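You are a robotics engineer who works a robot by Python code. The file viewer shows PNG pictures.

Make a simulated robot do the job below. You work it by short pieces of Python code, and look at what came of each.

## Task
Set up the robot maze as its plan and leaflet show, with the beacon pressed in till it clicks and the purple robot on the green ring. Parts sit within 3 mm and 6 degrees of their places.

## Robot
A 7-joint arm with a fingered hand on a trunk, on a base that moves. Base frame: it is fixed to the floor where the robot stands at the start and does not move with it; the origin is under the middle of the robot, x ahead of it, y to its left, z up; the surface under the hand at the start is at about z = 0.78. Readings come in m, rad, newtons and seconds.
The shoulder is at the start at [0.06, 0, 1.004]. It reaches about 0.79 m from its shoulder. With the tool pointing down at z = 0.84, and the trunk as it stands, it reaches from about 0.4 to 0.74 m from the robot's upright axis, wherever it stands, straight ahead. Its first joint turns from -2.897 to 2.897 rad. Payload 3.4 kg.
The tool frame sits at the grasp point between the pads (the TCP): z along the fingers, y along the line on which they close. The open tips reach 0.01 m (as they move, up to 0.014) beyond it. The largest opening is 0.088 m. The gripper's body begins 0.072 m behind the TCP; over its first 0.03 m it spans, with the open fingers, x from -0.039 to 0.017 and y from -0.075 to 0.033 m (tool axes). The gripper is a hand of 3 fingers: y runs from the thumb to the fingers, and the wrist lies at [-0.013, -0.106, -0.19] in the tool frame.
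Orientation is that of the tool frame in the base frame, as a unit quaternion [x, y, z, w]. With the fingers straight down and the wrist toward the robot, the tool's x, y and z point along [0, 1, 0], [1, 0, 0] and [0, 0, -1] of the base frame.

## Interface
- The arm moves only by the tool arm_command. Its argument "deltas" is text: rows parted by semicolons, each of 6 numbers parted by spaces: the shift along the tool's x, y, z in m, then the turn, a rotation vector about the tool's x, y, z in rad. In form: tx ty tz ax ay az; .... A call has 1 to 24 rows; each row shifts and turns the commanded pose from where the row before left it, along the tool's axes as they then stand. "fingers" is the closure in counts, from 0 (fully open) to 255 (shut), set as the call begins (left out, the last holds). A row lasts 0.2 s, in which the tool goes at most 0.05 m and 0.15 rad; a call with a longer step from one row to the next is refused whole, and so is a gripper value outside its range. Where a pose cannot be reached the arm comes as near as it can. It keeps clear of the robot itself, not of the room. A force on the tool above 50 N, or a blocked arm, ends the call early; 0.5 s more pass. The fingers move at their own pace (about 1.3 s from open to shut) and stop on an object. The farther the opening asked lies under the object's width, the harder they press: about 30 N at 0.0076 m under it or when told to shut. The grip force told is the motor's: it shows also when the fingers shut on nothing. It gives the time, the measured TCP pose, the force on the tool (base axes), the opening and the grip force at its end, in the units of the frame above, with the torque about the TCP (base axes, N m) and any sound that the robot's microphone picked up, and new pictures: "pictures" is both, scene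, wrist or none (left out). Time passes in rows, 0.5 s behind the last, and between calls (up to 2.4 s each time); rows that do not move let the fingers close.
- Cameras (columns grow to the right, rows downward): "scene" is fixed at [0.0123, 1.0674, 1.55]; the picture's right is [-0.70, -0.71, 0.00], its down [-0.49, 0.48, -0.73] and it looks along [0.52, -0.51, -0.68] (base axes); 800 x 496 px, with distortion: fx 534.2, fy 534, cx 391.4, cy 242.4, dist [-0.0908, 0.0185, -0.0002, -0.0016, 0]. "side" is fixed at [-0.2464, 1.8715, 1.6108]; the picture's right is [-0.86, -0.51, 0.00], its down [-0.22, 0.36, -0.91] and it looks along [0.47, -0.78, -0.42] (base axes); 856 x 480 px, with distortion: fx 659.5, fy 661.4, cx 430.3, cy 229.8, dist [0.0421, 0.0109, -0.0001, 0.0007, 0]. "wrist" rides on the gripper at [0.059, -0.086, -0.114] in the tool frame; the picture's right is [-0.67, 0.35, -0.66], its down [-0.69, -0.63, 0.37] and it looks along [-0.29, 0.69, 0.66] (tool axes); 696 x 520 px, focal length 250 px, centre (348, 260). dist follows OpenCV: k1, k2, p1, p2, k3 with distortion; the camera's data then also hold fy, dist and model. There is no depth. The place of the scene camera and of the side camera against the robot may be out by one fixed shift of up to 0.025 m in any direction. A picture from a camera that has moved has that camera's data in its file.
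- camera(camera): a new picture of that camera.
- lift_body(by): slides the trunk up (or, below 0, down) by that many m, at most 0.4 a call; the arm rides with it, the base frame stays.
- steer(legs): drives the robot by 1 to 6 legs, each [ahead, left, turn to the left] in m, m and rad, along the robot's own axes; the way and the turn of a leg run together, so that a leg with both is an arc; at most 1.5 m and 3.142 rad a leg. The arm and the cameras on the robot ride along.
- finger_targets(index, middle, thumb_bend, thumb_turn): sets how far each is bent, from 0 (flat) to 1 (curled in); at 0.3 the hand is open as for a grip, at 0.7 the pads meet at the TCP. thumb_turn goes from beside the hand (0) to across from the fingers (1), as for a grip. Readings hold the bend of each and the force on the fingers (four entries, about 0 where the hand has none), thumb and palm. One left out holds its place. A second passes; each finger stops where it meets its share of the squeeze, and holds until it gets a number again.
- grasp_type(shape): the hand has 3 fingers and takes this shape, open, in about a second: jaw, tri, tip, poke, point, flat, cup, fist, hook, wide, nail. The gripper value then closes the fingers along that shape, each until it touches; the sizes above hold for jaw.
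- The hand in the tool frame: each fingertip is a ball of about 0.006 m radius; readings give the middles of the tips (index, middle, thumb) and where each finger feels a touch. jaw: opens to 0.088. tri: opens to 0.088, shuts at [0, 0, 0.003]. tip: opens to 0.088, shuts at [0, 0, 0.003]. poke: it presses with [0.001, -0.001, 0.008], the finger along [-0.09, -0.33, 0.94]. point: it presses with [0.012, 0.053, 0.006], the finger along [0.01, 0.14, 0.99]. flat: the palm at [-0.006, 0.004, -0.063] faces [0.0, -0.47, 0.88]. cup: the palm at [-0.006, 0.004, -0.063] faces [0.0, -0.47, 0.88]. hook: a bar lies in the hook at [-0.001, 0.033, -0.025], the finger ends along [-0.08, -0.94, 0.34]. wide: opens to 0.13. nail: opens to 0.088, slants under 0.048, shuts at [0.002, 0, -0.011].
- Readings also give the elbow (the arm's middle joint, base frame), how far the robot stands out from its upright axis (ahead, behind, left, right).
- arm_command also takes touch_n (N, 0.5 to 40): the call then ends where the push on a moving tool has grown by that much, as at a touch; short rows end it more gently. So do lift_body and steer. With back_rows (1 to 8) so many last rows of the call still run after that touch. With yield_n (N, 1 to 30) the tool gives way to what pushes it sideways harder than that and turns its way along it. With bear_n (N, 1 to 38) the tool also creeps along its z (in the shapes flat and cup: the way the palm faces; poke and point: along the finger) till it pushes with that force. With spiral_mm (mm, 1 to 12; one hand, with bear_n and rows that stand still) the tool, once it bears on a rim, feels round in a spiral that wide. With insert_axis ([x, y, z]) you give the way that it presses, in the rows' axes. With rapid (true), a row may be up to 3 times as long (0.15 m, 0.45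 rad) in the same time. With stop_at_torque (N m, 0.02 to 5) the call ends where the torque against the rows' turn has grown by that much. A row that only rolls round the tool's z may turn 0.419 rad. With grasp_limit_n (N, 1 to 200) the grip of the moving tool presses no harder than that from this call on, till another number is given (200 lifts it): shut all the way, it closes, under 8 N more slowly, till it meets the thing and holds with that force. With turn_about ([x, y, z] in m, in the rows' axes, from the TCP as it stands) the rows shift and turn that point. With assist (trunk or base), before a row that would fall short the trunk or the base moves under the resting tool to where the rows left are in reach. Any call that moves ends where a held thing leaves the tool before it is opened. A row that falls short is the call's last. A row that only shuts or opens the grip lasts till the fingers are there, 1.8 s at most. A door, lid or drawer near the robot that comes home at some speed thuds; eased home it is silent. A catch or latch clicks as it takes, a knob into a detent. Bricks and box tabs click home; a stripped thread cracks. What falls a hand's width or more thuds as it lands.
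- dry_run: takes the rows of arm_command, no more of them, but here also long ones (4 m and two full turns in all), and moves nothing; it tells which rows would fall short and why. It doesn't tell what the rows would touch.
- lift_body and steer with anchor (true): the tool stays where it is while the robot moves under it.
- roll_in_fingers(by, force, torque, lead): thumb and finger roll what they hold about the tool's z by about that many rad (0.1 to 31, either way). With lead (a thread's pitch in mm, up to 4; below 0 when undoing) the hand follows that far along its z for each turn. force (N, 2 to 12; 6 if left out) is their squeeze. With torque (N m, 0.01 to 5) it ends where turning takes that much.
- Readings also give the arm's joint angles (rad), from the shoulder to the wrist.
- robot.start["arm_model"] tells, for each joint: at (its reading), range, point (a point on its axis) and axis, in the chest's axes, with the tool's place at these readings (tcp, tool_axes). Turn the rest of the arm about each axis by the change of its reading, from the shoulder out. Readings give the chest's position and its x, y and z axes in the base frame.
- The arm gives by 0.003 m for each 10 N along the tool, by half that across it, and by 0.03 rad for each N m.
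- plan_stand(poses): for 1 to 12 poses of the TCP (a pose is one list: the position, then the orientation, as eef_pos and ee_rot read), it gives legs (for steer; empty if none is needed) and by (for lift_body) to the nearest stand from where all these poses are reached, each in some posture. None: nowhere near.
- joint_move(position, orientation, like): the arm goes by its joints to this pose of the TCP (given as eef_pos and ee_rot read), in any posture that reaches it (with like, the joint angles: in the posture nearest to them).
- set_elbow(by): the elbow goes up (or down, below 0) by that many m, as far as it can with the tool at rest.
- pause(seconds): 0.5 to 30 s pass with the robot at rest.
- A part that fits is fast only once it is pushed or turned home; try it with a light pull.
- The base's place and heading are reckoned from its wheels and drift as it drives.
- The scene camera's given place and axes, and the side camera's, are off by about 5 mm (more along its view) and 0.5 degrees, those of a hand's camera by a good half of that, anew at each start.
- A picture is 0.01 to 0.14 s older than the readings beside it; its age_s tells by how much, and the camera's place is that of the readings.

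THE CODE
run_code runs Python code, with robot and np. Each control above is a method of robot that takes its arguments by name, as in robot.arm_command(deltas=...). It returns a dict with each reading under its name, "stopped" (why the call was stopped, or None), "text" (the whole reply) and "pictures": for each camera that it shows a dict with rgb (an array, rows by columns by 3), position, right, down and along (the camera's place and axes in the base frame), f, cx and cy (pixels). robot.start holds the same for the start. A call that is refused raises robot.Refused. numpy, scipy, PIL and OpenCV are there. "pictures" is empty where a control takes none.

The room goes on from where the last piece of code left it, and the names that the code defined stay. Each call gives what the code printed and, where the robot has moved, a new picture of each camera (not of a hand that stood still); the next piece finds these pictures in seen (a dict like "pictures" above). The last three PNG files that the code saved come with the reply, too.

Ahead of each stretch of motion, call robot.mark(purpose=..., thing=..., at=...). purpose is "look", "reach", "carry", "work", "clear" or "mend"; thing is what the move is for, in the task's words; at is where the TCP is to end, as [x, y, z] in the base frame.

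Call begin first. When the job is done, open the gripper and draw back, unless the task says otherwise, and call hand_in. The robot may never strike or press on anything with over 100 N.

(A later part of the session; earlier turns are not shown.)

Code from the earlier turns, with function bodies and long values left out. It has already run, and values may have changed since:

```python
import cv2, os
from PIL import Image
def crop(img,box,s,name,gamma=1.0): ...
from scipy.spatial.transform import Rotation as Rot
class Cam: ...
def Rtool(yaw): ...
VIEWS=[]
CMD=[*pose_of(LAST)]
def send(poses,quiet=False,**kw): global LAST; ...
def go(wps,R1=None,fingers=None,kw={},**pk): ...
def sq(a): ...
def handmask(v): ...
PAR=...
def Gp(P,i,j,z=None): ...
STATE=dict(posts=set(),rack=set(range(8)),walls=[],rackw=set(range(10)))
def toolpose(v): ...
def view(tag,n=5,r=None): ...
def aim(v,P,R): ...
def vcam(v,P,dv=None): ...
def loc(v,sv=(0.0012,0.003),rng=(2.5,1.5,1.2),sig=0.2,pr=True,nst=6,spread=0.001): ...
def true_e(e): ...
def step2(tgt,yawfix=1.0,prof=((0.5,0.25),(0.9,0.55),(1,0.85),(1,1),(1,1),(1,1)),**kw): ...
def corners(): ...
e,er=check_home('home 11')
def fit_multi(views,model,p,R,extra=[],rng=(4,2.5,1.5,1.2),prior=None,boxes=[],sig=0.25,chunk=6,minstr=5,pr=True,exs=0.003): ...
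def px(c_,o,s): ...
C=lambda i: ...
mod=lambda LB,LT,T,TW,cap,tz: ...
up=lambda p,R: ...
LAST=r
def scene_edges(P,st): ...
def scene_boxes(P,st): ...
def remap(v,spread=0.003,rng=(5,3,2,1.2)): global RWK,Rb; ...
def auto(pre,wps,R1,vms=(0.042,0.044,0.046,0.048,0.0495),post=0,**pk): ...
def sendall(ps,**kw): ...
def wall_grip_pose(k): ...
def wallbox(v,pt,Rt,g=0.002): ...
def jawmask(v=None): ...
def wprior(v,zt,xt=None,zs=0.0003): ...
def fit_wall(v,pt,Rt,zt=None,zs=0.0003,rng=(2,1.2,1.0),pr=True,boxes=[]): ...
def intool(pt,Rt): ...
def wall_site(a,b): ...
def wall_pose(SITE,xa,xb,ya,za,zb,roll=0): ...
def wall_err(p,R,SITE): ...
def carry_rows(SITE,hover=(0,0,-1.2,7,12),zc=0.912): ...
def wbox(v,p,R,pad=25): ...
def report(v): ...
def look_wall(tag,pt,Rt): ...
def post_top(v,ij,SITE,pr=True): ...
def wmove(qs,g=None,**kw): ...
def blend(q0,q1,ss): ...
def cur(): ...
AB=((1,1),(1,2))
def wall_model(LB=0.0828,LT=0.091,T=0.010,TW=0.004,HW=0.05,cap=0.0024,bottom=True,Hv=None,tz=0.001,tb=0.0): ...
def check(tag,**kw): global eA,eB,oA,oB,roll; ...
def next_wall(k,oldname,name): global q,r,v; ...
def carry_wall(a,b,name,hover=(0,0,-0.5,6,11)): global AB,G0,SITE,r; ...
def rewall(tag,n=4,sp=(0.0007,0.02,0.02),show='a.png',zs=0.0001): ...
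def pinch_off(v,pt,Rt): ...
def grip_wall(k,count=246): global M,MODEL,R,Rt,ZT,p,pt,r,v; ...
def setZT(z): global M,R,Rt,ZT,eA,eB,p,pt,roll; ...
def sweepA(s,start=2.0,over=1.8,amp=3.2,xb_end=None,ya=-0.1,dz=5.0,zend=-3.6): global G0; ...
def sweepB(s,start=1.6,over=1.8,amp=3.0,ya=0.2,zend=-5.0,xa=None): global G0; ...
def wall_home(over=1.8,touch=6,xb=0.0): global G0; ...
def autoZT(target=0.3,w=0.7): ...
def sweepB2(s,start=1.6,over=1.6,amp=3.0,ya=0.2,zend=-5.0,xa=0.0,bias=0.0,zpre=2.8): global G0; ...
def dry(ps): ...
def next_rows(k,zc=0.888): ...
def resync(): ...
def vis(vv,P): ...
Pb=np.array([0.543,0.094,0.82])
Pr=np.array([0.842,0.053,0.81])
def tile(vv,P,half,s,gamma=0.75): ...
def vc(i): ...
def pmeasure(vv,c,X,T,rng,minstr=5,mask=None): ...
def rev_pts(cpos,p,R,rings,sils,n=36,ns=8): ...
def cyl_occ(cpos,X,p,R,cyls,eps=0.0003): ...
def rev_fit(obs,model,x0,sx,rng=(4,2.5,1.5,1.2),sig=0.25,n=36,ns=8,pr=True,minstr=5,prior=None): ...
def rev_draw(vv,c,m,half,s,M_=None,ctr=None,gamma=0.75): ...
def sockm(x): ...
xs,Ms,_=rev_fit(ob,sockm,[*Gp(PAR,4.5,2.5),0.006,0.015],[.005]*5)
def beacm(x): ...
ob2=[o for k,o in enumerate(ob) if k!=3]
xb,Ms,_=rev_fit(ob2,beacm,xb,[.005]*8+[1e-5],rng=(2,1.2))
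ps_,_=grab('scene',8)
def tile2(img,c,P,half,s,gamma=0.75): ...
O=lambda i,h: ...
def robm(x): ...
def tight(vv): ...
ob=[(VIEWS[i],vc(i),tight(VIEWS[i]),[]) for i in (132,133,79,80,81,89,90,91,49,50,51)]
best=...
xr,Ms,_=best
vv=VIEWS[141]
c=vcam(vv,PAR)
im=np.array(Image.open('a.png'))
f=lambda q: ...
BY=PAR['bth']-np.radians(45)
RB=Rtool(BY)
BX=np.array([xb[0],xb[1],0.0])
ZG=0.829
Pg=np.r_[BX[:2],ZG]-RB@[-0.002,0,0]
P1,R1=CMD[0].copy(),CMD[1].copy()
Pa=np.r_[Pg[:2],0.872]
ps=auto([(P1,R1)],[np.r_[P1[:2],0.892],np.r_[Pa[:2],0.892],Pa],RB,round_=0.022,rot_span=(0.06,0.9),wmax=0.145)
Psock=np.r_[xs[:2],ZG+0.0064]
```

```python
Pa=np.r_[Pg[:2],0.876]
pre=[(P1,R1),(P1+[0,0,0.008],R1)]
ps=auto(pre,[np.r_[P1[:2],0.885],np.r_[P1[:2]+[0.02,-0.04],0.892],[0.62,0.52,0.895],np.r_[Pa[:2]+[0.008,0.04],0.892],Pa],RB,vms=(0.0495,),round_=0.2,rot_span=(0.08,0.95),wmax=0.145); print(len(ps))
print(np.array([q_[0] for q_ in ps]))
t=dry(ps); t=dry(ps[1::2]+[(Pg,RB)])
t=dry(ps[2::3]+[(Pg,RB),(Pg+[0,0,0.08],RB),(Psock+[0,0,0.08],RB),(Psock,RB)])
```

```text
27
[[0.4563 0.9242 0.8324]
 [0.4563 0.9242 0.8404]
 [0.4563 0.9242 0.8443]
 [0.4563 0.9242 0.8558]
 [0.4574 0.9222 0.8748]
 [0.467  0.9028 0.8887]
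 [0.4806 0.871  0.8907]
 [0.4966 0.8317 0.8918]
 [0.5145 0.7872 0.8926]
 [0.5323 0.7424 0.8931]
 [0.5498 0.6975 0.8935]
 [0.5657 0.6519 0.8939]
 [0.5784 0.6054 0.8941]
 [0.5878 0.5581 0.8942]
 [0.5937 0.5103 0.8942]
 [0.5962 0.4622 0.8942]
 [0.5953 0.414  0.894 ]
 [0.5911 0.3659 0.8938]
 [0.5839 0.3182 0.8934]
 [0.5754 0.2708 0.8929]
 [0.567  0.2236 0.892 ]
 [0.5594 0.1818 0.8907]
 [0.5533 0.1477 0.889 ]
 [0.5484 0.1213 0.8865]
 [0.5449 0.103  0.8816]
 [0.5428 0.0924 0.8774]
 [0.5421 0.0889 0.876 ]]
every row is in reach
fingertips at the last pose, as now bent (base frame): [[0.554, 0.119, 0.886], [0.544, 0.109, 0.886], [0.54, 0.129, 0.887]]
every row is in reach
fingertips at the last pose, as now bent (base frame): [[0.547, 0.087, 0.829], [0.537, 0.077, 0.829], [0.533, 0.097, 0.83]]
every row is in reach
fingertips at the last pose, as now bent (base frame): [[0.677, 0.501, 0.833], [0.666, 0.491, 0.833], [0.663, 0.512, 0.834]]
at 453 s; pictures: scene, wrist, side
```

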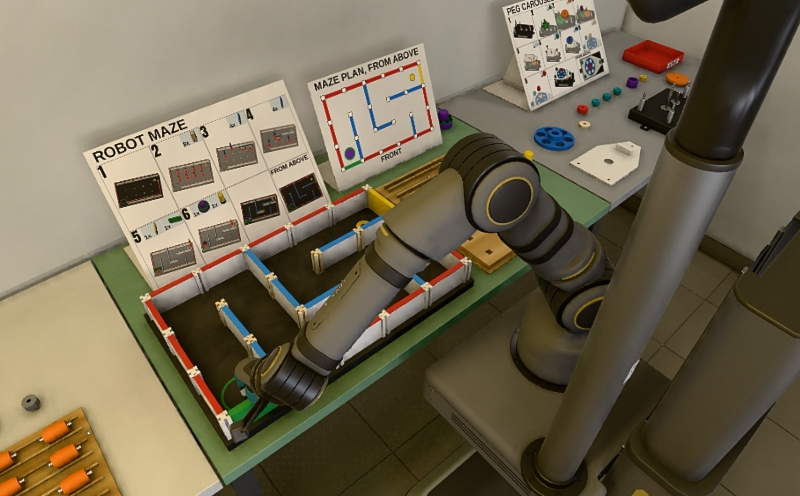

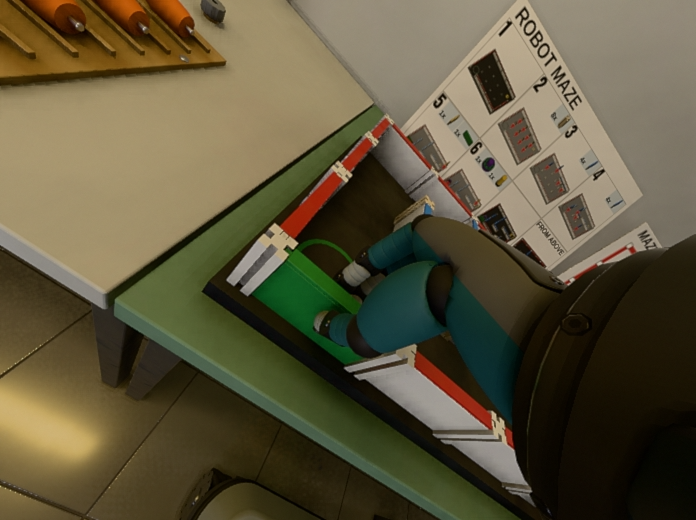

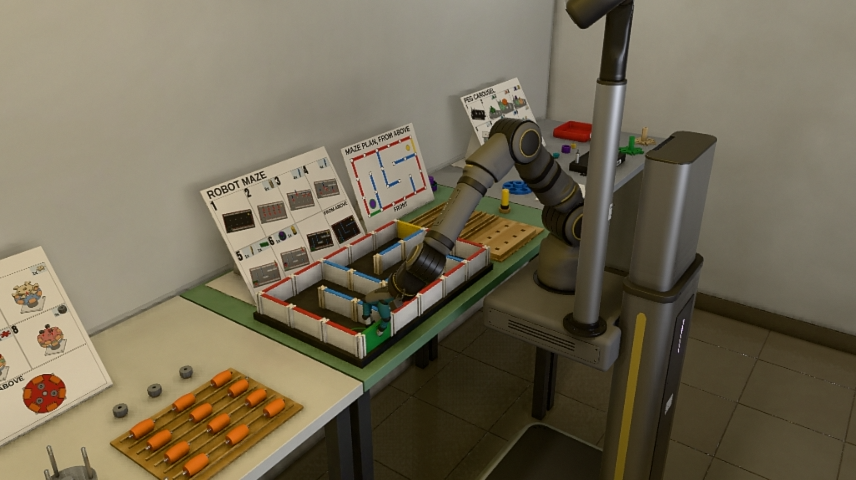

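```python
ps=[q_ for k,q_ in enumerate(ps) if k not in (2,23,25)]
robot.mark(purpose='reach',thing='beacon',at=Pg.tolist())
r=send(ps,fingers=139); print(r['joint angles'],r['fingertips'])
v=view('above beacon'); v['TP'],v['TR']=toolpose(v)
c=vcam(v,PAR)
o=rev_fit([(v,c,handmask(v),[])],beacm,xb,[.005,.005,.0005,1e-5,.0005,1e-5,.0005,1e-5,1e-5],rng=(6,4,2,1.2))
Image.fromarray(rev_draw(v,c,beacm(o[0]),70,8,o[1][0],ctr=Pb)).save('a.png')
```

```text
t=461.2 eef_pos=[0.5387, 0.0895, 0.88] wrist_force=[-0.9, 0.6, -0.8] moment=[-0.01, -0.01, -0.02] width=0.0393 finger_force=0.1 finger forces=[0.0, 0.0, 0.0, 0.1, 0.1, 0.0] | stopped: None | joints allow a turn about the tool's z of: [1.571, -1.222]
[0.817, 0.607, -0.021, 1.499, 0.094, 0.391, -0.127] [[0.0049, 0.0261, 0.0041], [-0.0089, 0.0258, 0.0032], [-0.0003, -0.0269, 0.0022]]
n 132 med 0.123 x [541.75  87.5  777.07  17.95 789.3   12.95 802.53  10.88 845.  ] sd [0.03 0.13 0.38 0.01 0.3  0.01 0.4  0.01 0.01]
at 461 s; pictures: scene, wrist, side, a.png
```

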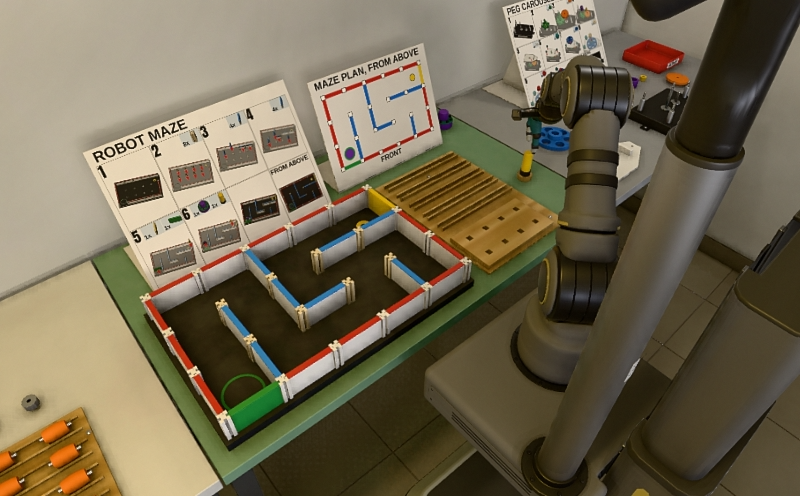

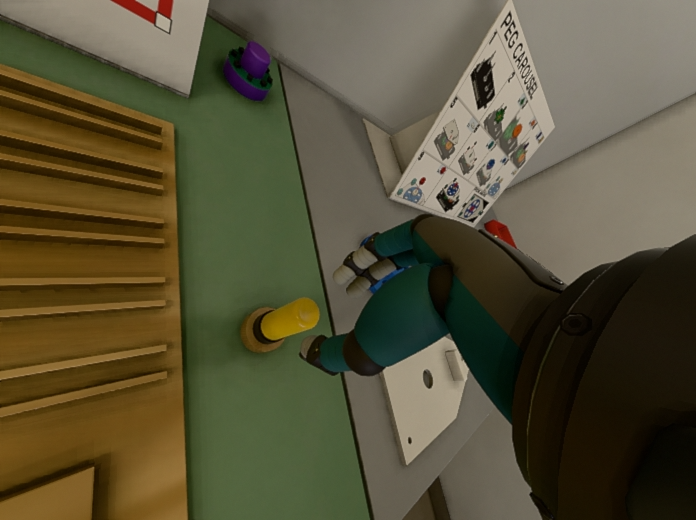

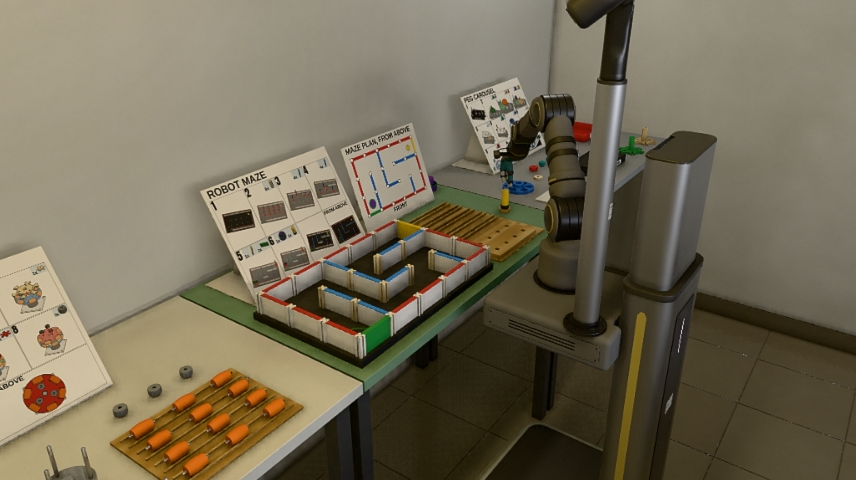

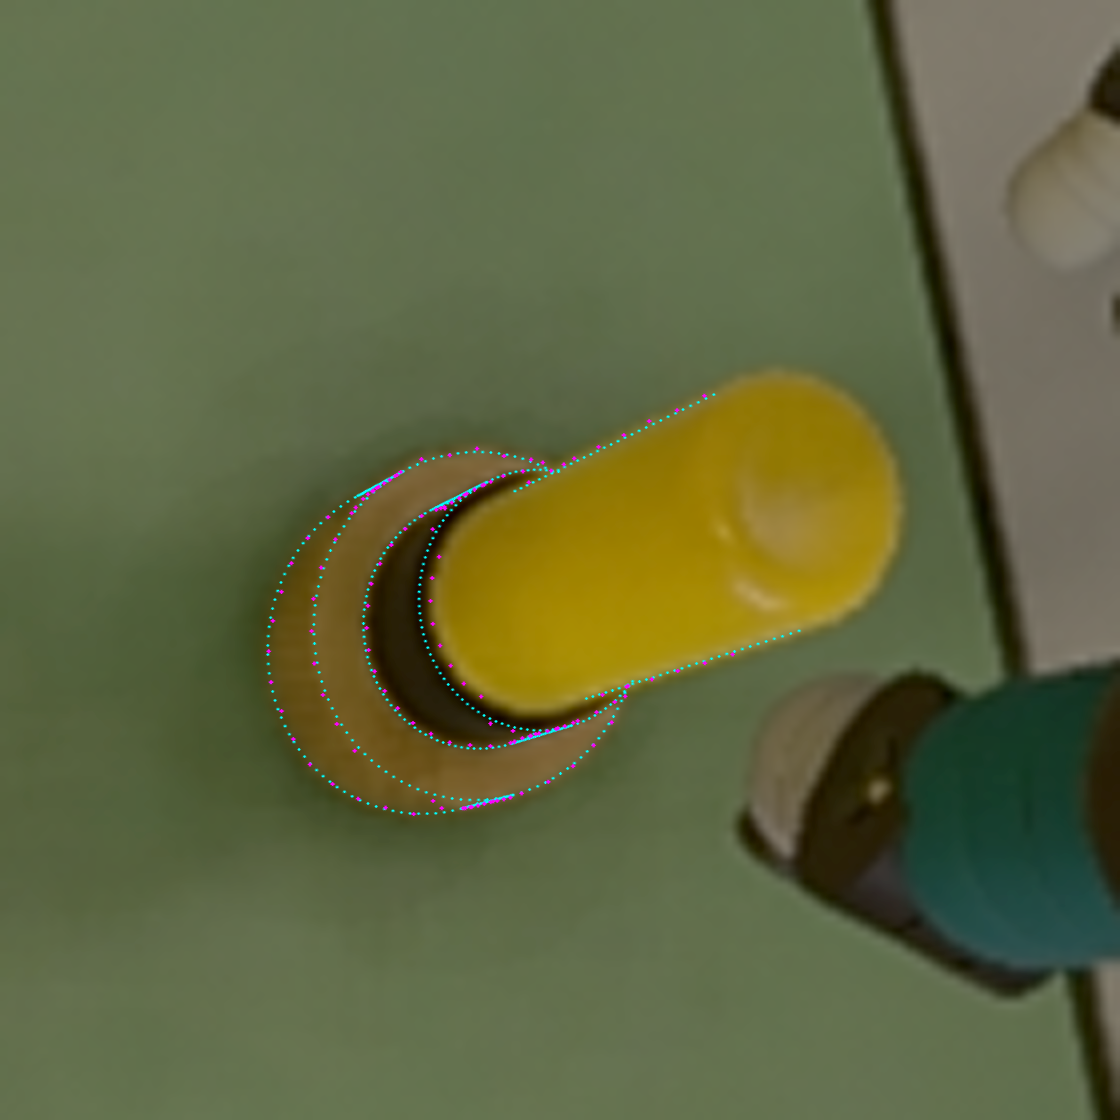

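```python
def beacm(x):
    bx,by,z0,rh,zh,rc,zc,rb,zb_=x
    return np.array([bx,by,0]),np.eye(3),[(rh,z0),(rh,zh),(rc,zh),(rb,zc)],[(rh,z0,zh),(rc,zh,zc),(rb,zc+0.004,zb_)],[(rh,z0,zh),(rc,zh,zc),(rb,zc,zb_+0.006)]
x1=o[0].copy(); x1[3:9]=[0.018,0.789,0.013,0.801,0.011,0.845]; x1[2]=0.777
o=rev_fit([(v,c,handmask(v),[])],beacm,x1,[.005,.005,.0003,.001,.002,.001,.002,.001,1e-5],rng=(2,1.2))
o2=rev_fit(ob2,beacm,np.r_[xb[:2],x1[2:]],[.005]*8+[1e-5],rng=(2,1.2))
xb1=o[0]
# top of dome
for zt_ in (0.850,0.853,0.856): print(zt_,c.proj(np.r_[xb1[:2],zt_]))
o_=np.round(c.proj(Pb))-70; print('top centre px',px((798,487),o_,8))
Image.fromarray(np.hstack([rev_draw(v,c,beacm(o[0]),70,5,o[1][0],ctr=Pb),rev_draw(ob2[2][0],ob2[2][1],beacm(o2[0]),70,5,o2[1][2],ctr=Pb)])).save('a.png')
resync(); v['cmd']=(CMD[0].copy(),CMD[1].copy()); print(CMD[0],v['TP'],v['P'],np.degrees(Rot.from_matrix(v['TR']@CMD[1].T).as_rotvec()))
```

```text
n 129 med 0.063 x [541.8   87.24 777.    18.04 788.88  13.03 801.04  11.05 845.  ] sd [0.04 0.25 0.29 0.07 0.53 0.05 0.51 0.06 0.01]
n 1114 med 0.180 x [540.51  87.73 776.73  17.95 789.18  13.04 801.2   10.91 845.  ] sd [0.04 0.1  0.11 0.03 0.07 0.03 0.07 0.03 0.01]
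0.85 [307.0859 312.0196]
0.853 [309.5352 311.0399]
0.856 [312.0424 310.037 ]
top centre px [306.3125 311.4375]
resync [-2.6942 -0.3074  3.1667]
[0.5394 0.0886 0.8792] [0.5386 0.0875 0.8793] [0.5387 0.0895 0.88  ] [-0.3455  0.3078 -0.093 ]
at 461 s; pictures: scene, wrist, side, a.png
```

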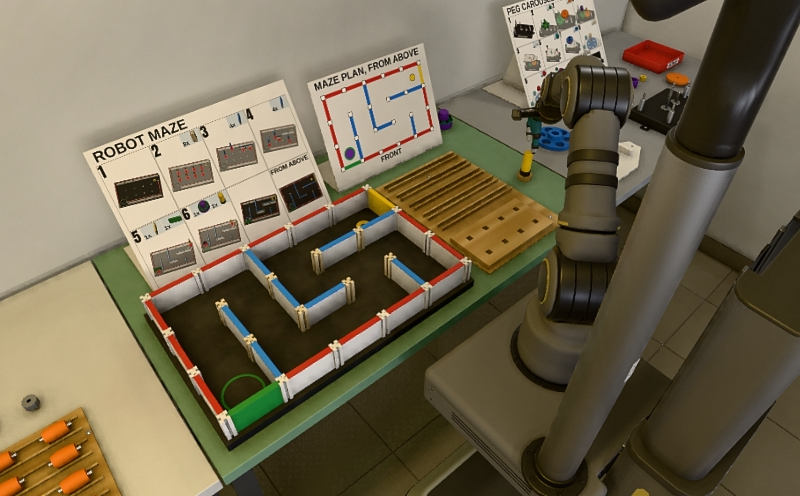

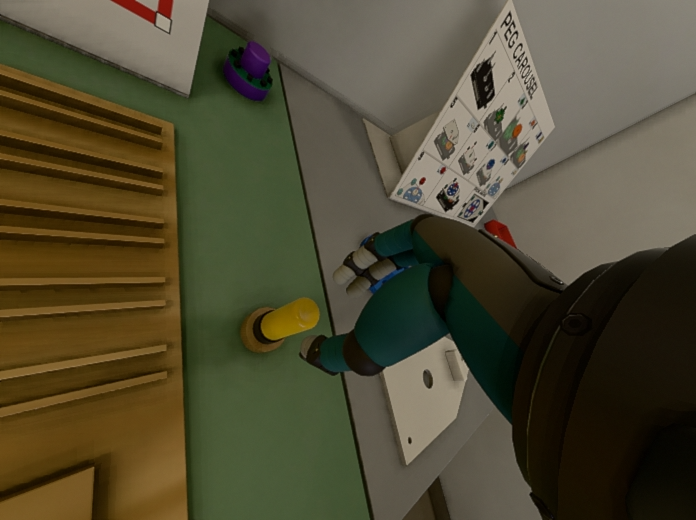

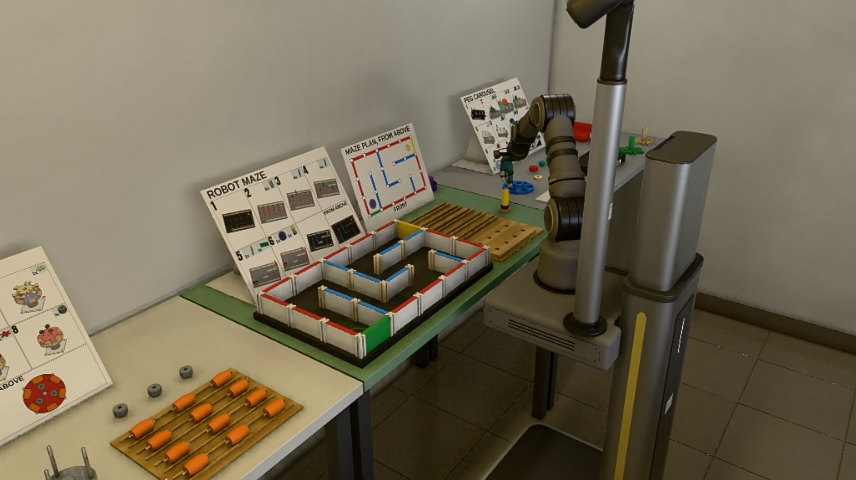

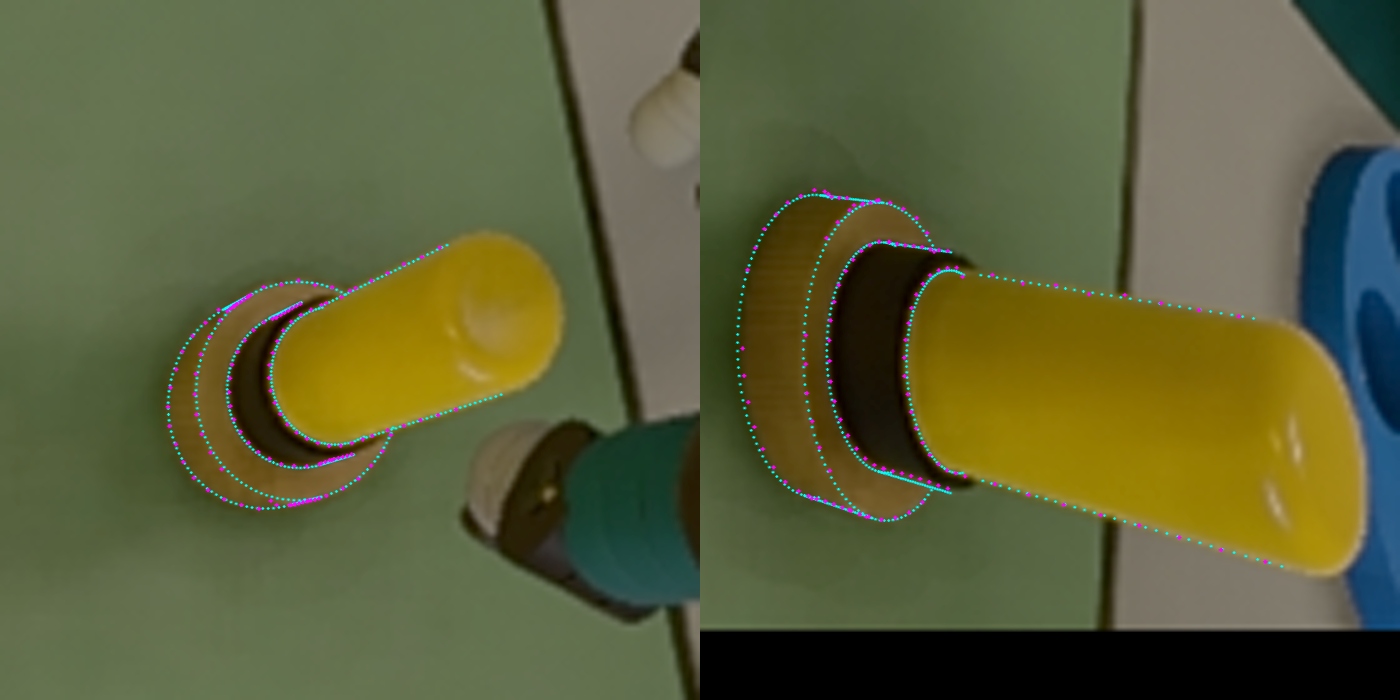

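```python
Pg=np.r_[xb1[:2],ZG]-RB@[-0.002,-0.0004,0]
Pc,Rc=aim(v,Pg,RB)
robot.mark(purpose='reach',thing='beacon',at=Pg.tolist())
r=go([np.r_[Pc[:2],0.862],Pc],Rc,vmax=0.018,round_=0.01)
v=view('at beacon'); v['TP'],v['TR']=toolpose(v); c=vcam(v,PAR)
x1=xb1.copy(); x1[2:]=[0.777,0.018,0.789,0.013,0.801,0.011,0.845]
def beac_rigid(x): 
    m=beacm(np.r_[x[:2],x1[2:]]); return (m[0]+[0,0,x[2]],)+m[1:]
o=rev_fit([(v,c,handmask(v),[])],beac_rigid,[*xb1[:2],0],[.005,.005,.0005],rng=(5,3,2,1.2))
print('in tool',v['TR'].T@(np.r_[o[0][:2],0.789+o[0][2]]-v['TP'])*1e3,'axis',np.degrees(v['TR'].T@[0,0,1]),'at pads',v['TR'].T@(np.r_[o[0][:2],v['TP'][2]-0.003]-v['TP'])*1e3)
Image.fromarray(rev_draw(v,c,beac_rigid(o[0]),70,8,o[1][0],ctr=Pb)).save('a.png')
```

```text
t=462.6 eef_pos=[0.5441, 0.09, 0.8271] wrist_force=[-0.3, -0.5, 0.2] moment=[0.0, -0.01, 0.0] width=0.0393 finger_force=0.2 finger forces=[0.0, 0.0, 0.0, 0.0, 0.0, 0.0] | stopped: None | joints allow a turn about the tool's z of: [1.571, -1.222]
n 76 med 0.091 x [540.89  86.34   0.13] sd [0.06 0.24 0.41]
in tool [-2.4449 -0.8444 38.3785] axis [  0.1568  -0.0897 -57.2955] at pads [-2.3481 -0.8998  2.995 ]
at 463 s; pictures: scene, wrist, side, a.png
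```

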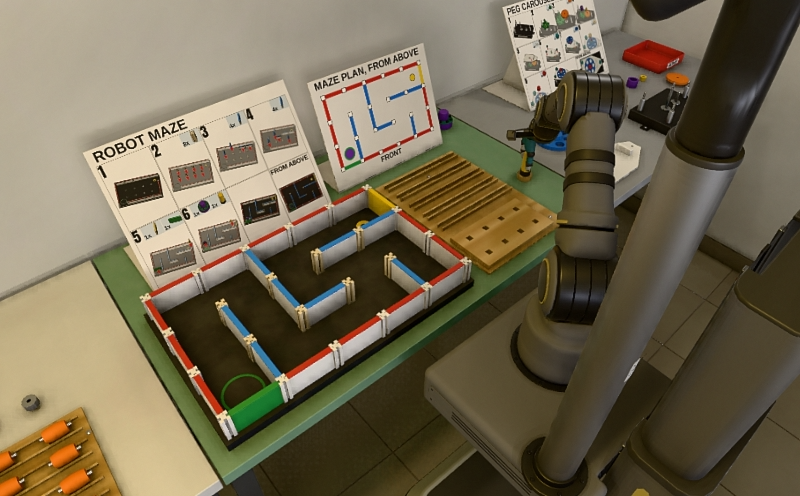

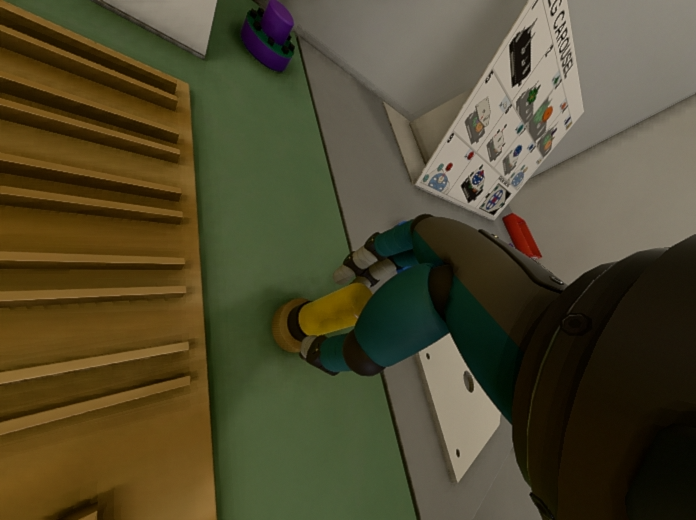

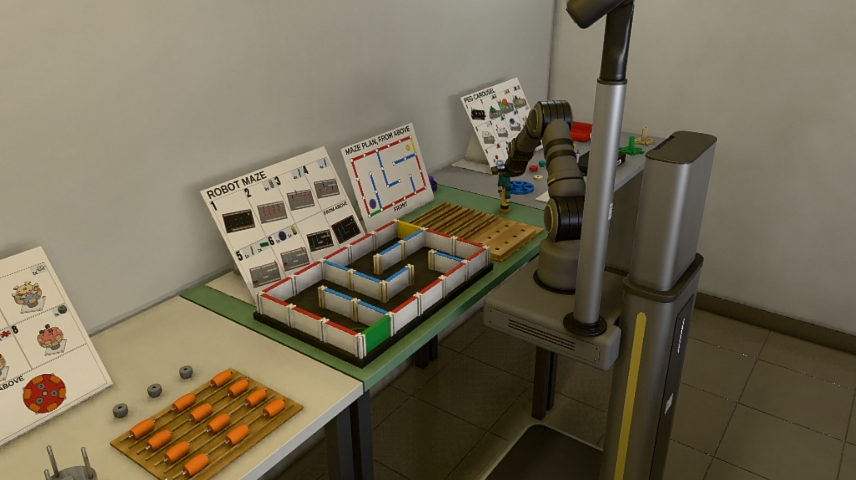

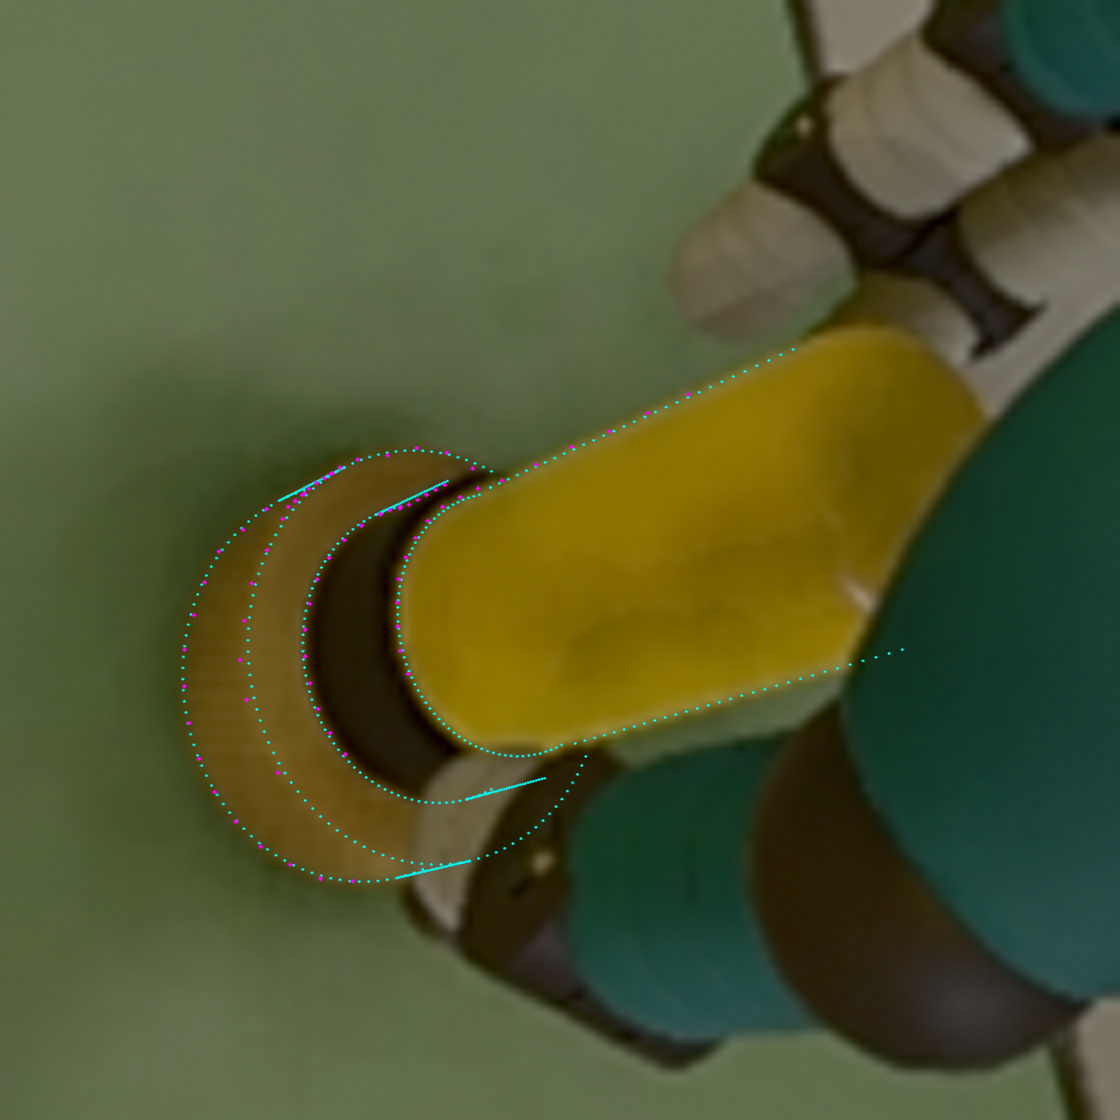

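```python
r=send([(CMD[0],CMD[1])]*4,fingers=222); print(r['fingertips'])
v=view('grip beacon'); v['TP'],v['TR']=toolpose(v); c=vcam(v,PAR)
def thumbmask(v):
    m=handmask(v).copy(); return m
o=rev_fit([(v,c,handmask(v),[])],beac_rigid,o[0],[.005,.005,.0005],rng=(3,2,1.2))
print('in tool',v['TR'].T@(np.r_[o[0][:2],0.789+o[0][2]]-v['TP'])*1e3,'axis',np.degrees(v['TR'].T@[0,0,1]))
Image.fromarray(rev_draw(v,c,beac_rigid(o[0]),70,8,o[1][0],ctr=Pb)).save('a.png')
```

```text
t=464.7 eef_pos=[0.5441, 0.09, 0.8272] wrist_force=[0.3, 0.7, 0.1] moment=[-0.03, 0.0, -0.01] width=0.0139 finger_force=7.2 finger forces=[4.2, 1.9, 0.0, 0.0, 6.1, 0.0] | stopped: None | mean force: [0.04, 0.03, -0.11] / touch: [[0.0025, 0.0087, 0.0033], [-0.0068, 0.0095, 0.0042], [0.0003, -0.012, 0.0022]] / joints allow a turn about the tool's z of: [1.571, -1.222]
[[0.0062, 0.0125, 0.0041], [-0.0106, 0.0117, 0.0047], [0.0012, -0.0162, 0.0019]]
n 80 med 0.217 x [540.37  85.51  -0.1 ] sd [0.05 0.22 0.39]
in tool [-3.3653 -0.5893 38.7361] axis [  0.1497  -0.0747 -57.2955]
at 465 s; pictures: scene, wrist, side, a.png
```

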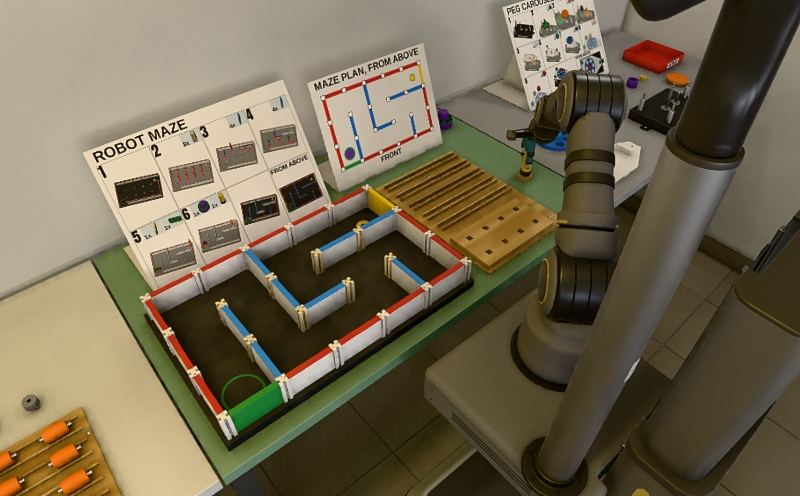

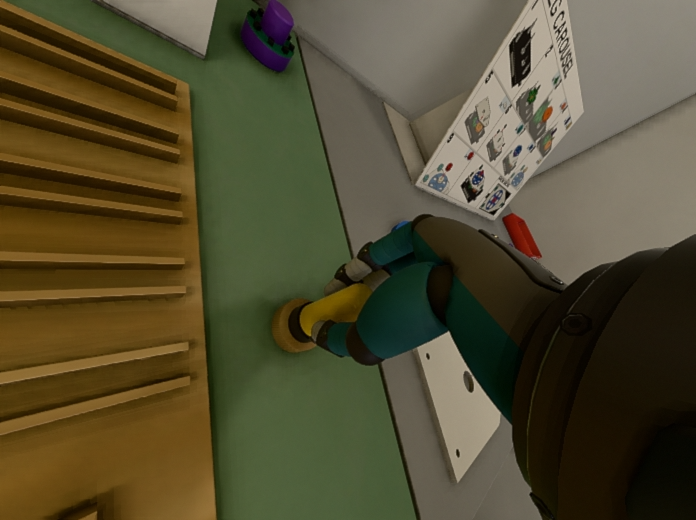

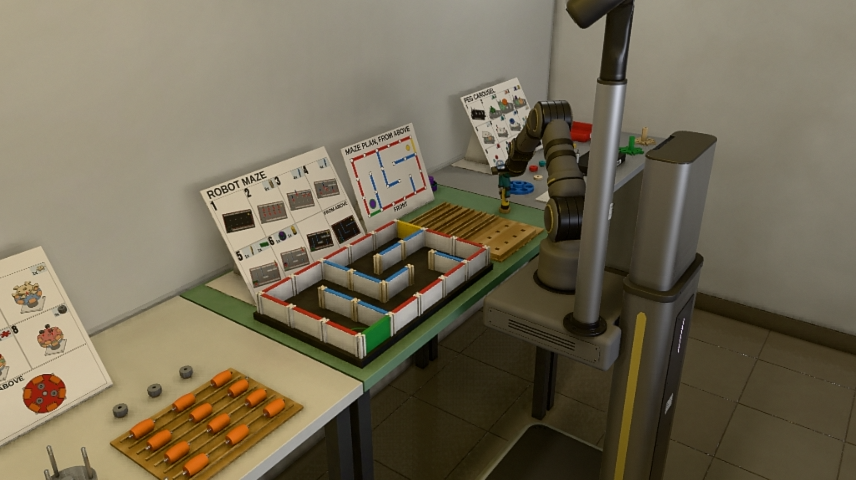

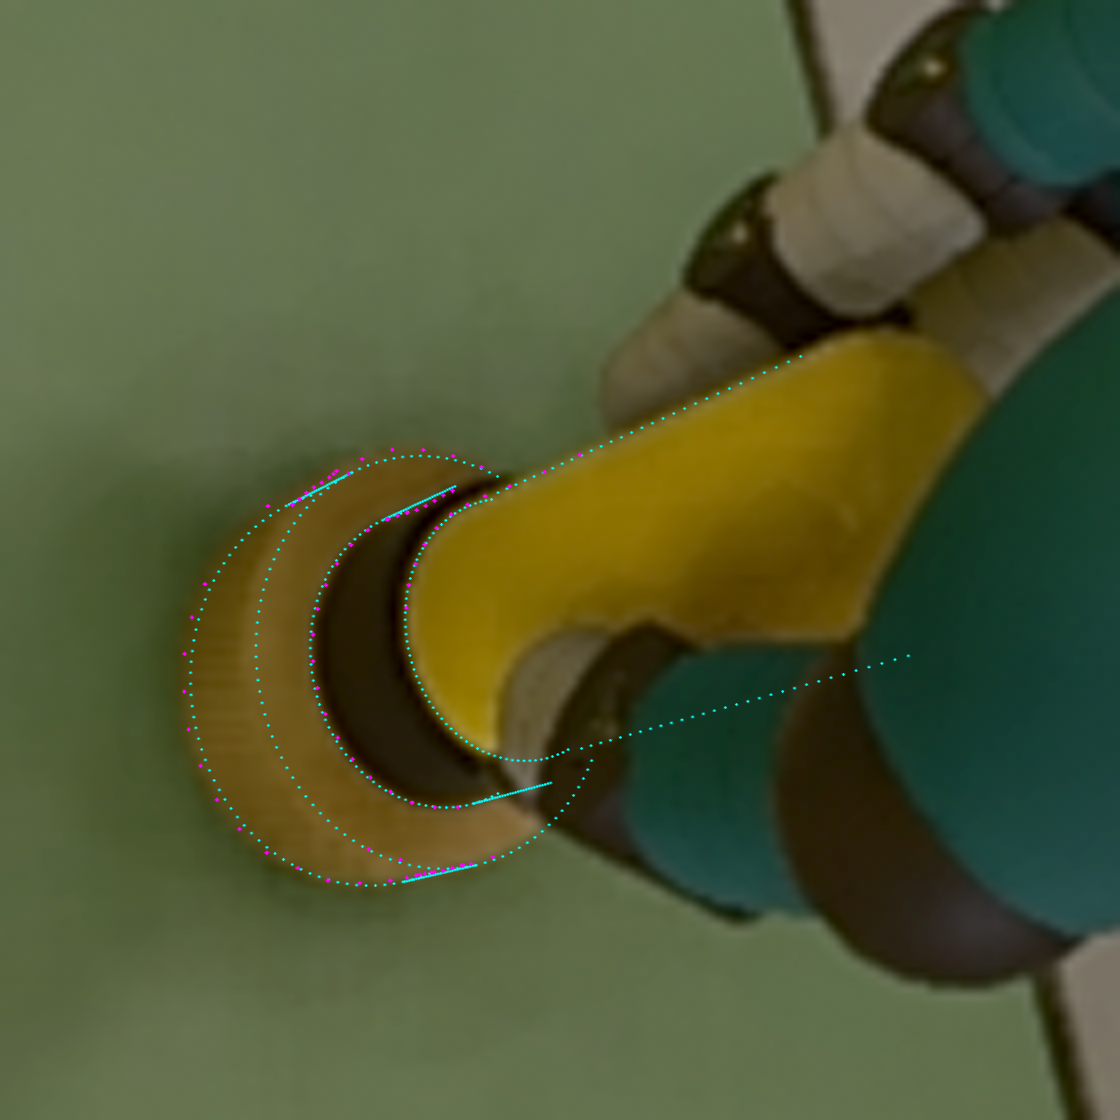

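```python
r=send([(CMD[0],CMD[1])]*3,fingers=238); print(r['fingertips'])
v=view('grip beacon2'); v['TP'],v['TR']=toolpose(v); c=vcam(v,PAR)
def beacon_shape(): return [(0.013,0),(0.011,0.012)],[(0.013,0.001,0.011),(0.011,0.016,0.056)],[(0.013,0,0.012),(0.011,0.012,0.060)]
def bmask(v):
    m=np.zeros((520,696),np.uint8); c=Cam(v['p']); ft=np.array(v['r']['fingertips']); uv=c.proj(v['P']+ft@v['R'].T)
    cv2.fillPoly(m,[np.array([(368,292),(395,268),(372,236),(415,210),(470,222),(560,285),(600,260),(696,228),(696,520),(522,520),(508,440),(514,385),(450,335),(400,362),(365,378),(340,365),(350,320)],np.int32)],1)
    circ=lambda p,rad:[(p[0]+rad*np.cos(t),p[1]+rad*np.sin(t)) for t in np.linspace(0,6.28,16)]
    cv2.fillPoly(m,[cv2.convexHull(np.array(circ(uv[2]+[1,1],15)+circ(uv[2]+[14,8],19)+circ((362,345),24),np.float32)).astype(np.int32)],1)
    return m
def fit_rev(v,shape,pt,ax,zs=0.0002,rng=(3,2,1.2),boxes=[],pr=True,mask=None,zt=None,nst=1):
    """pose of a held round body in the tool: base point pt, axis ax (up)"""
    c=vcam(v,PAR); TP,TR=v['TP'],v['TR']; mask=bmask(v) if mask is None else mask
    def mod(x):
        a=np.array([x[3],x[4],-1.0]); a/=np.linalg.norm(a); a=TR@a; ex=np.cross([0,1,0],a); ex/=np.linalg.norm(ex)
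        return (TP+TR@x[:3],np.c_[ex,np.cross(a,ex),a])+tuple(shape)
    best=None; rg=np.random.default_rng(0); z0=pt[2] if zt is None else zt
    for k in range(nst):
        x0=np.r_[pt[:2],z0,ax[:2]/-ax[2]]+(k>0)*np.r_[rg.normal(size=2)*0.0012,0,rg.normal(size=2)*0.03]
        o=rev_fit([(v,c,mask,boxes)],mod,x0,[.005,.005,zs,.2,.2],rng=rng,n=48,ns=12,pr=False)
        if best is None or o[2]>best[2]: best=o
    x,Ms,sc=best; a=np.array([x[3],x[4],-1.0]); a/=np.linalg.norm(a)
    if pr: print('n',len(Ms[0]['k']),'sc %.0f'%sc,'base in tool',np.round(x[:3]*1e3,2),'tilt deg',np.round(np.degrees(x[3:]),2),'at pads',np.round((x[:3]+a*(x[2]-0.003))[:2]*1e3,2))
    return x[:3],a,mod(x),Ms[0]
BS=beacon_shape(); ZB=0.0385
pt,ax,m_,M_=fit_rev(v,BS,np.array([-0.003,-0.0006,ZB]),np.array([0,0,-1.]),nst=4)
Image.fromarray(rev_draw(v,c,m_,60,9,M_,ctr=Pb)).save('a.png')
```

```text
t=466.0 eef_pos=[0.5442, 0.0901, 0.8272] wrist_force=[-0.6, 0.7, -0.1] moment=[-0.01, 0.02, 0.02] width=0.0111 finger_force=16.0 finger forces=[12.2, 7.3, 0.0, 0.1, 17.9, 0.0] | stopped: None | mean force: [0.39, 0.11, 0.22] / touch: [[0.0019, 0.0089, 0.0048], [-0.008, 0.0089, 0.0028], [0.0007, -0.0109, 0.0018]] / joints allow a turn about the tool's z of: [1.571, -1.222]
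[[0.0028, 0.0119, 0.0041], [-0.0102, 0.0101, 0.003], [0.0012, -0.0153, 0.0023]]
n 76 sc 66 base in tool [-3.7  -1.22 38.47] tilt deg [-0.66  1.42] at pads [-4.1  -0.34]
at 466 s; pictures: scene, wrist, side, a.png
```

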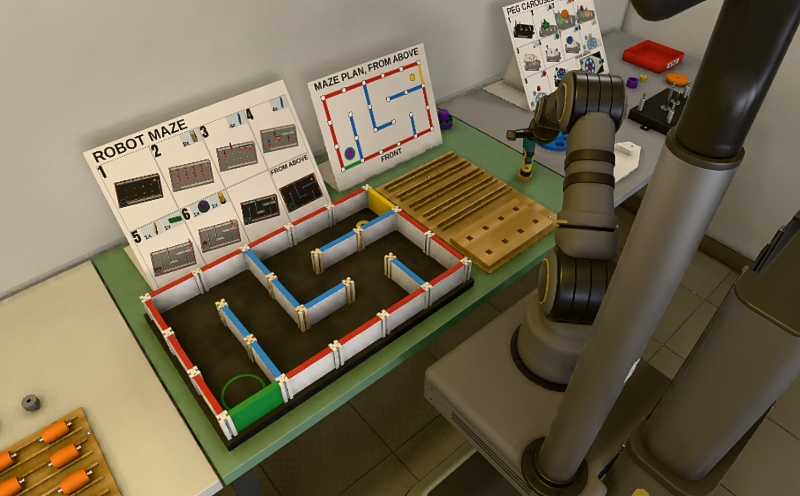

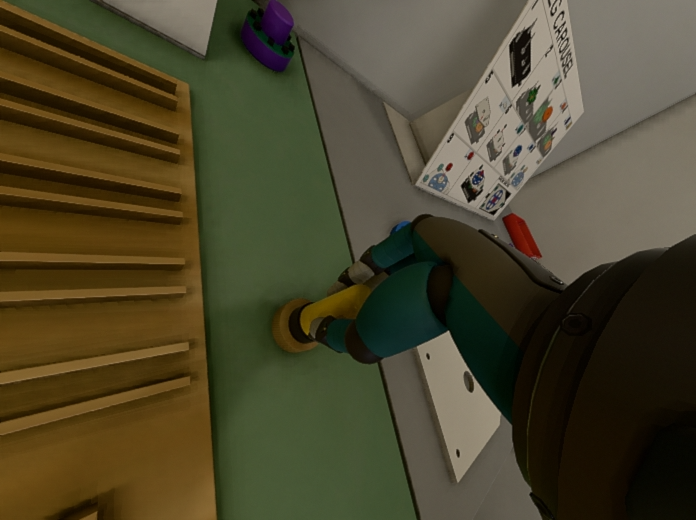

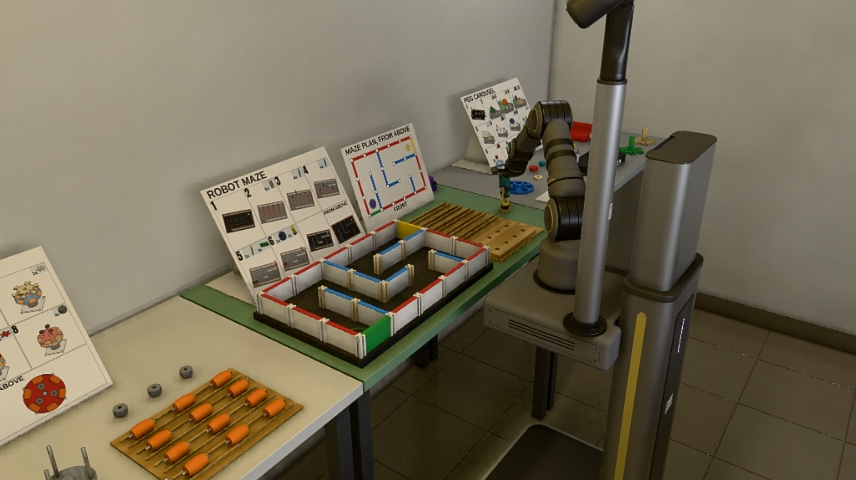

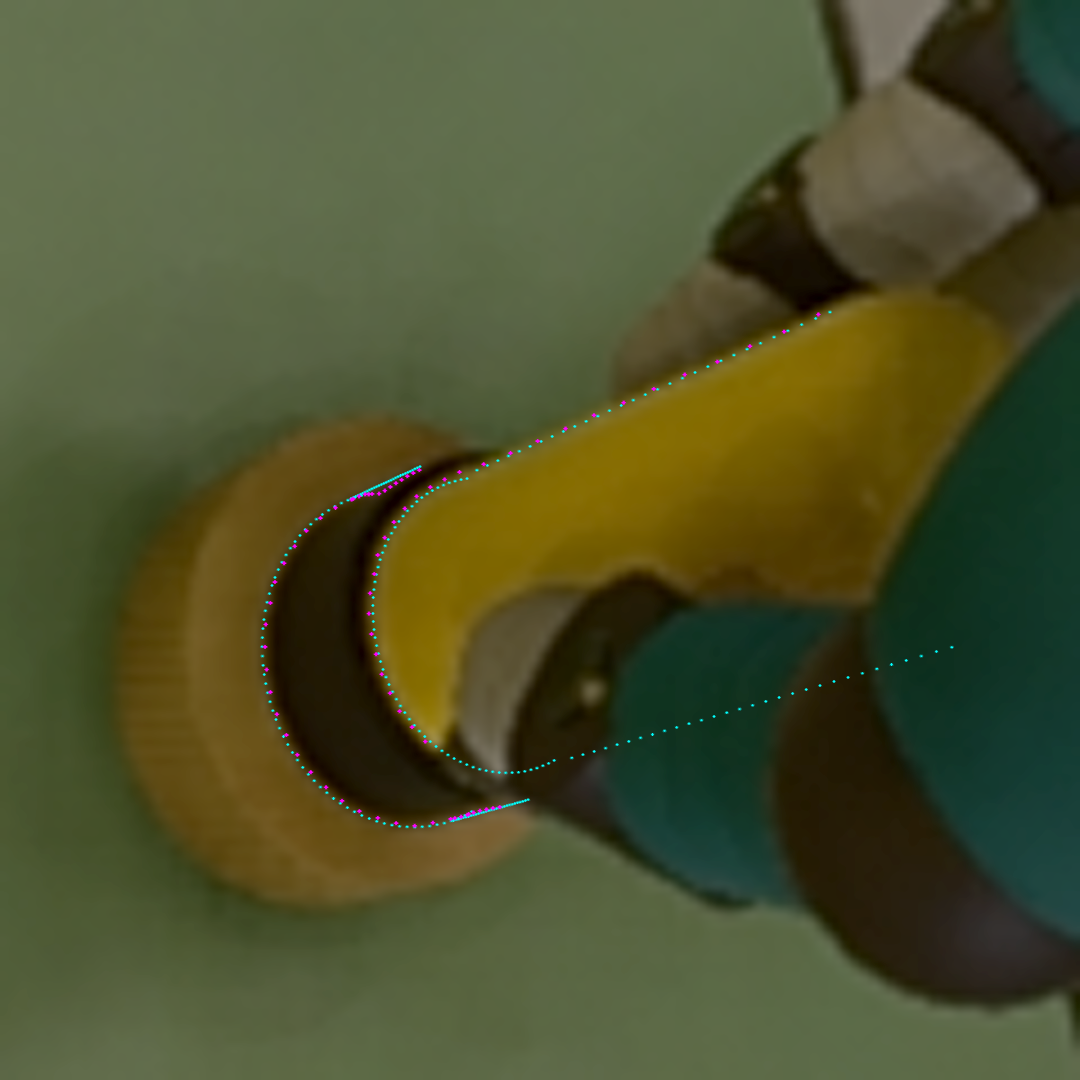

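```python
LP=0.010; HOLE=np.r_[Gp(PAR,4.5,2.5)]
DS=-(RB@[0,1,0]); DL=np.cross([0,0,1],DS)   # slide direction (top leans that way), lateral
def beac_pose(s,l,z,lean,side=0.0):
    """tool pose for peg-tip centre at (s along, l across, z) mm from the hole, leaning by lean deg toward DS"""
    a=np.array([0,0,1.])+np.tan(np.radians(lean))*DS+np.tan(np.radians(side))*DL; a/=np.linalg.norm(a)
    a0=RB@ax; w=np.cross(a0,a); R_=Rot.from_rotvec(w/max(np.linalg.norm(w),1e-9)*np.arcsin(np.linalg.norm(w))).as_matrix()@RB
    tip=HOLE+(s*DS+l*DL+[0,0,z])*1e-3
    return tip-R_@(pt-ax*LP),R_
def beac_err(v,pt,ax):
    tip=v['TP']+v['TR']@(pt-ax*LP)-HOLE; a=v['TR']@ax
    e=np.array([tip@DS*1e3,tip@DL*1e3,tip[2]*1e3,np.degrees(np.arctan2(a@DS,a[2])),np.degrees(np.arctan2(a@DL,a[2]))]); print('tip s,l,z, lean, side',np.round(e,2)); return e
P1,R1=CMD[0].copy(),CMD[1].copy()
Pc,Rc=beac_pose(-2.5,0,8,7); Pc=Pc+[0.002,0.001,0]
pre=[(P1+[0,0,dz],R1) for dz in (0.003,0.009,0.02)]
ps=auto(pre,[np.r_[P1[:2],0.915],np.r_[Pc[:2],0.915],Pc],Rc,round_=0.02,rot_span=(0.15,0.85),wmax=0.145); print(len(ps),Pc)
t=dry(ps)
if 'every row is in reach' in t:
    robot.mark(purpose='carry',thing='beacon',at=[*HOLE[:2],0.835])
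    r=send(ps); print(r['fingertips'],r['joint angles'])
    def bcheck(tag,nst=5,zs=0.0002):
        global v,pt,ax,e,c
        v=view(tag); v['TP'],v['TR']=toolpose(v); v['held']=[(v['TP']+v['TR']@(pt+ax*0.026),v['TR'],(0.014,0.014,0.038))]
        loc(v,sv=(0.002,0.004),rng=(4.5,2.8,1.8,1.2),nst=9,spread=0.0015); c=vcam(v,PAR)
        p0,a0=pt.copy(),ax.copy(); print('if free',end=' '); beac_err(v,p0,a0)
        print('z free:',end=' '); fit_rev(v,BS,pt,ax,zs=0.003,nst=nst,zt=ZB)
        pt,ax,m_,M_=fit_rev(v,BS,pt,ax,zs=zs,nst=nst,zt=ZB); e=beac_err(v,pt,ax)
        ctr=v['TP']+v['TR']@(pt+ax*0.01)
        Image.fromarray(np.hstack([rev_draw(v,c,m_,50,7,M_,ctr=ctr),rev_draw(v,c,sockm(np.r_[HOLE,0.0063,0.016]),50,7,None,ctr=ctr)])).save('a.png')
    bcheck('hover beacon')
```

```text
21 [0.673  0.5104 0.8525]
every row is in reach
fingertips at the last pose, as now bent (base frame): [[0.684, 0.502, 0.848], [0.674, 0.495, 0.849], [0.665, 0.522, 0.846]]
t=471.6 eef_pos=[0.6748, 0.5094, 0.8506] wrist_force=[0.2, -0.1, -1.0] moment=[0.0, -0.04, 0.0] width=0.0121 finger_force=17.2 finger forces=[9.7, 7.5, 0.0, 0.1, 16.0, 0.0] | stopped: None | touch: [[0.0043, 0.007, 0.0029], [-0.0075, 0.0092, 0.0025], [-0.0014, -0.0108, 0.0025]] / joints allow a turn about the tool's z of: [1.92, -0.873]
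[[0.006, 0.0101, 0.0026], [-0.0102, 0.0117, 0.0025], [0.0001, -0.0149, 0.002]] [-0.759, 0.593, -0.586, 1.824, -0.775, 0.557, 1.71]
loc hover beacon 179 med 0.099 sc [115, 115, 115, 115] dv [ 0.7  2.4 -1.5  1.6 -0.1  0.5] TP [0.6734 0.5081 0.85  ] tool-cmd [ 0.45 -2.24 -2.52]
if free tip s,l,z, lean, side [-4.98 -0.83  5.49  6.95 -0.28]
z free: n 68 sc 56 base in tool [-3.88 -1.42 37.3 ] tilt deg [-1.14  1.8 ] at pads [-4.56 -0.34]
n 68 sc 55 base in tool [-4.23 -0.93 38.47] tilt deg [-1.33  2.28] at pads [-5.05  0.48]
tip s,l,z, lean, side [-5.11 -0.41  5.52  6.08  0.39]
at 472 s; pictures: scene, wrist, side, a.png
```

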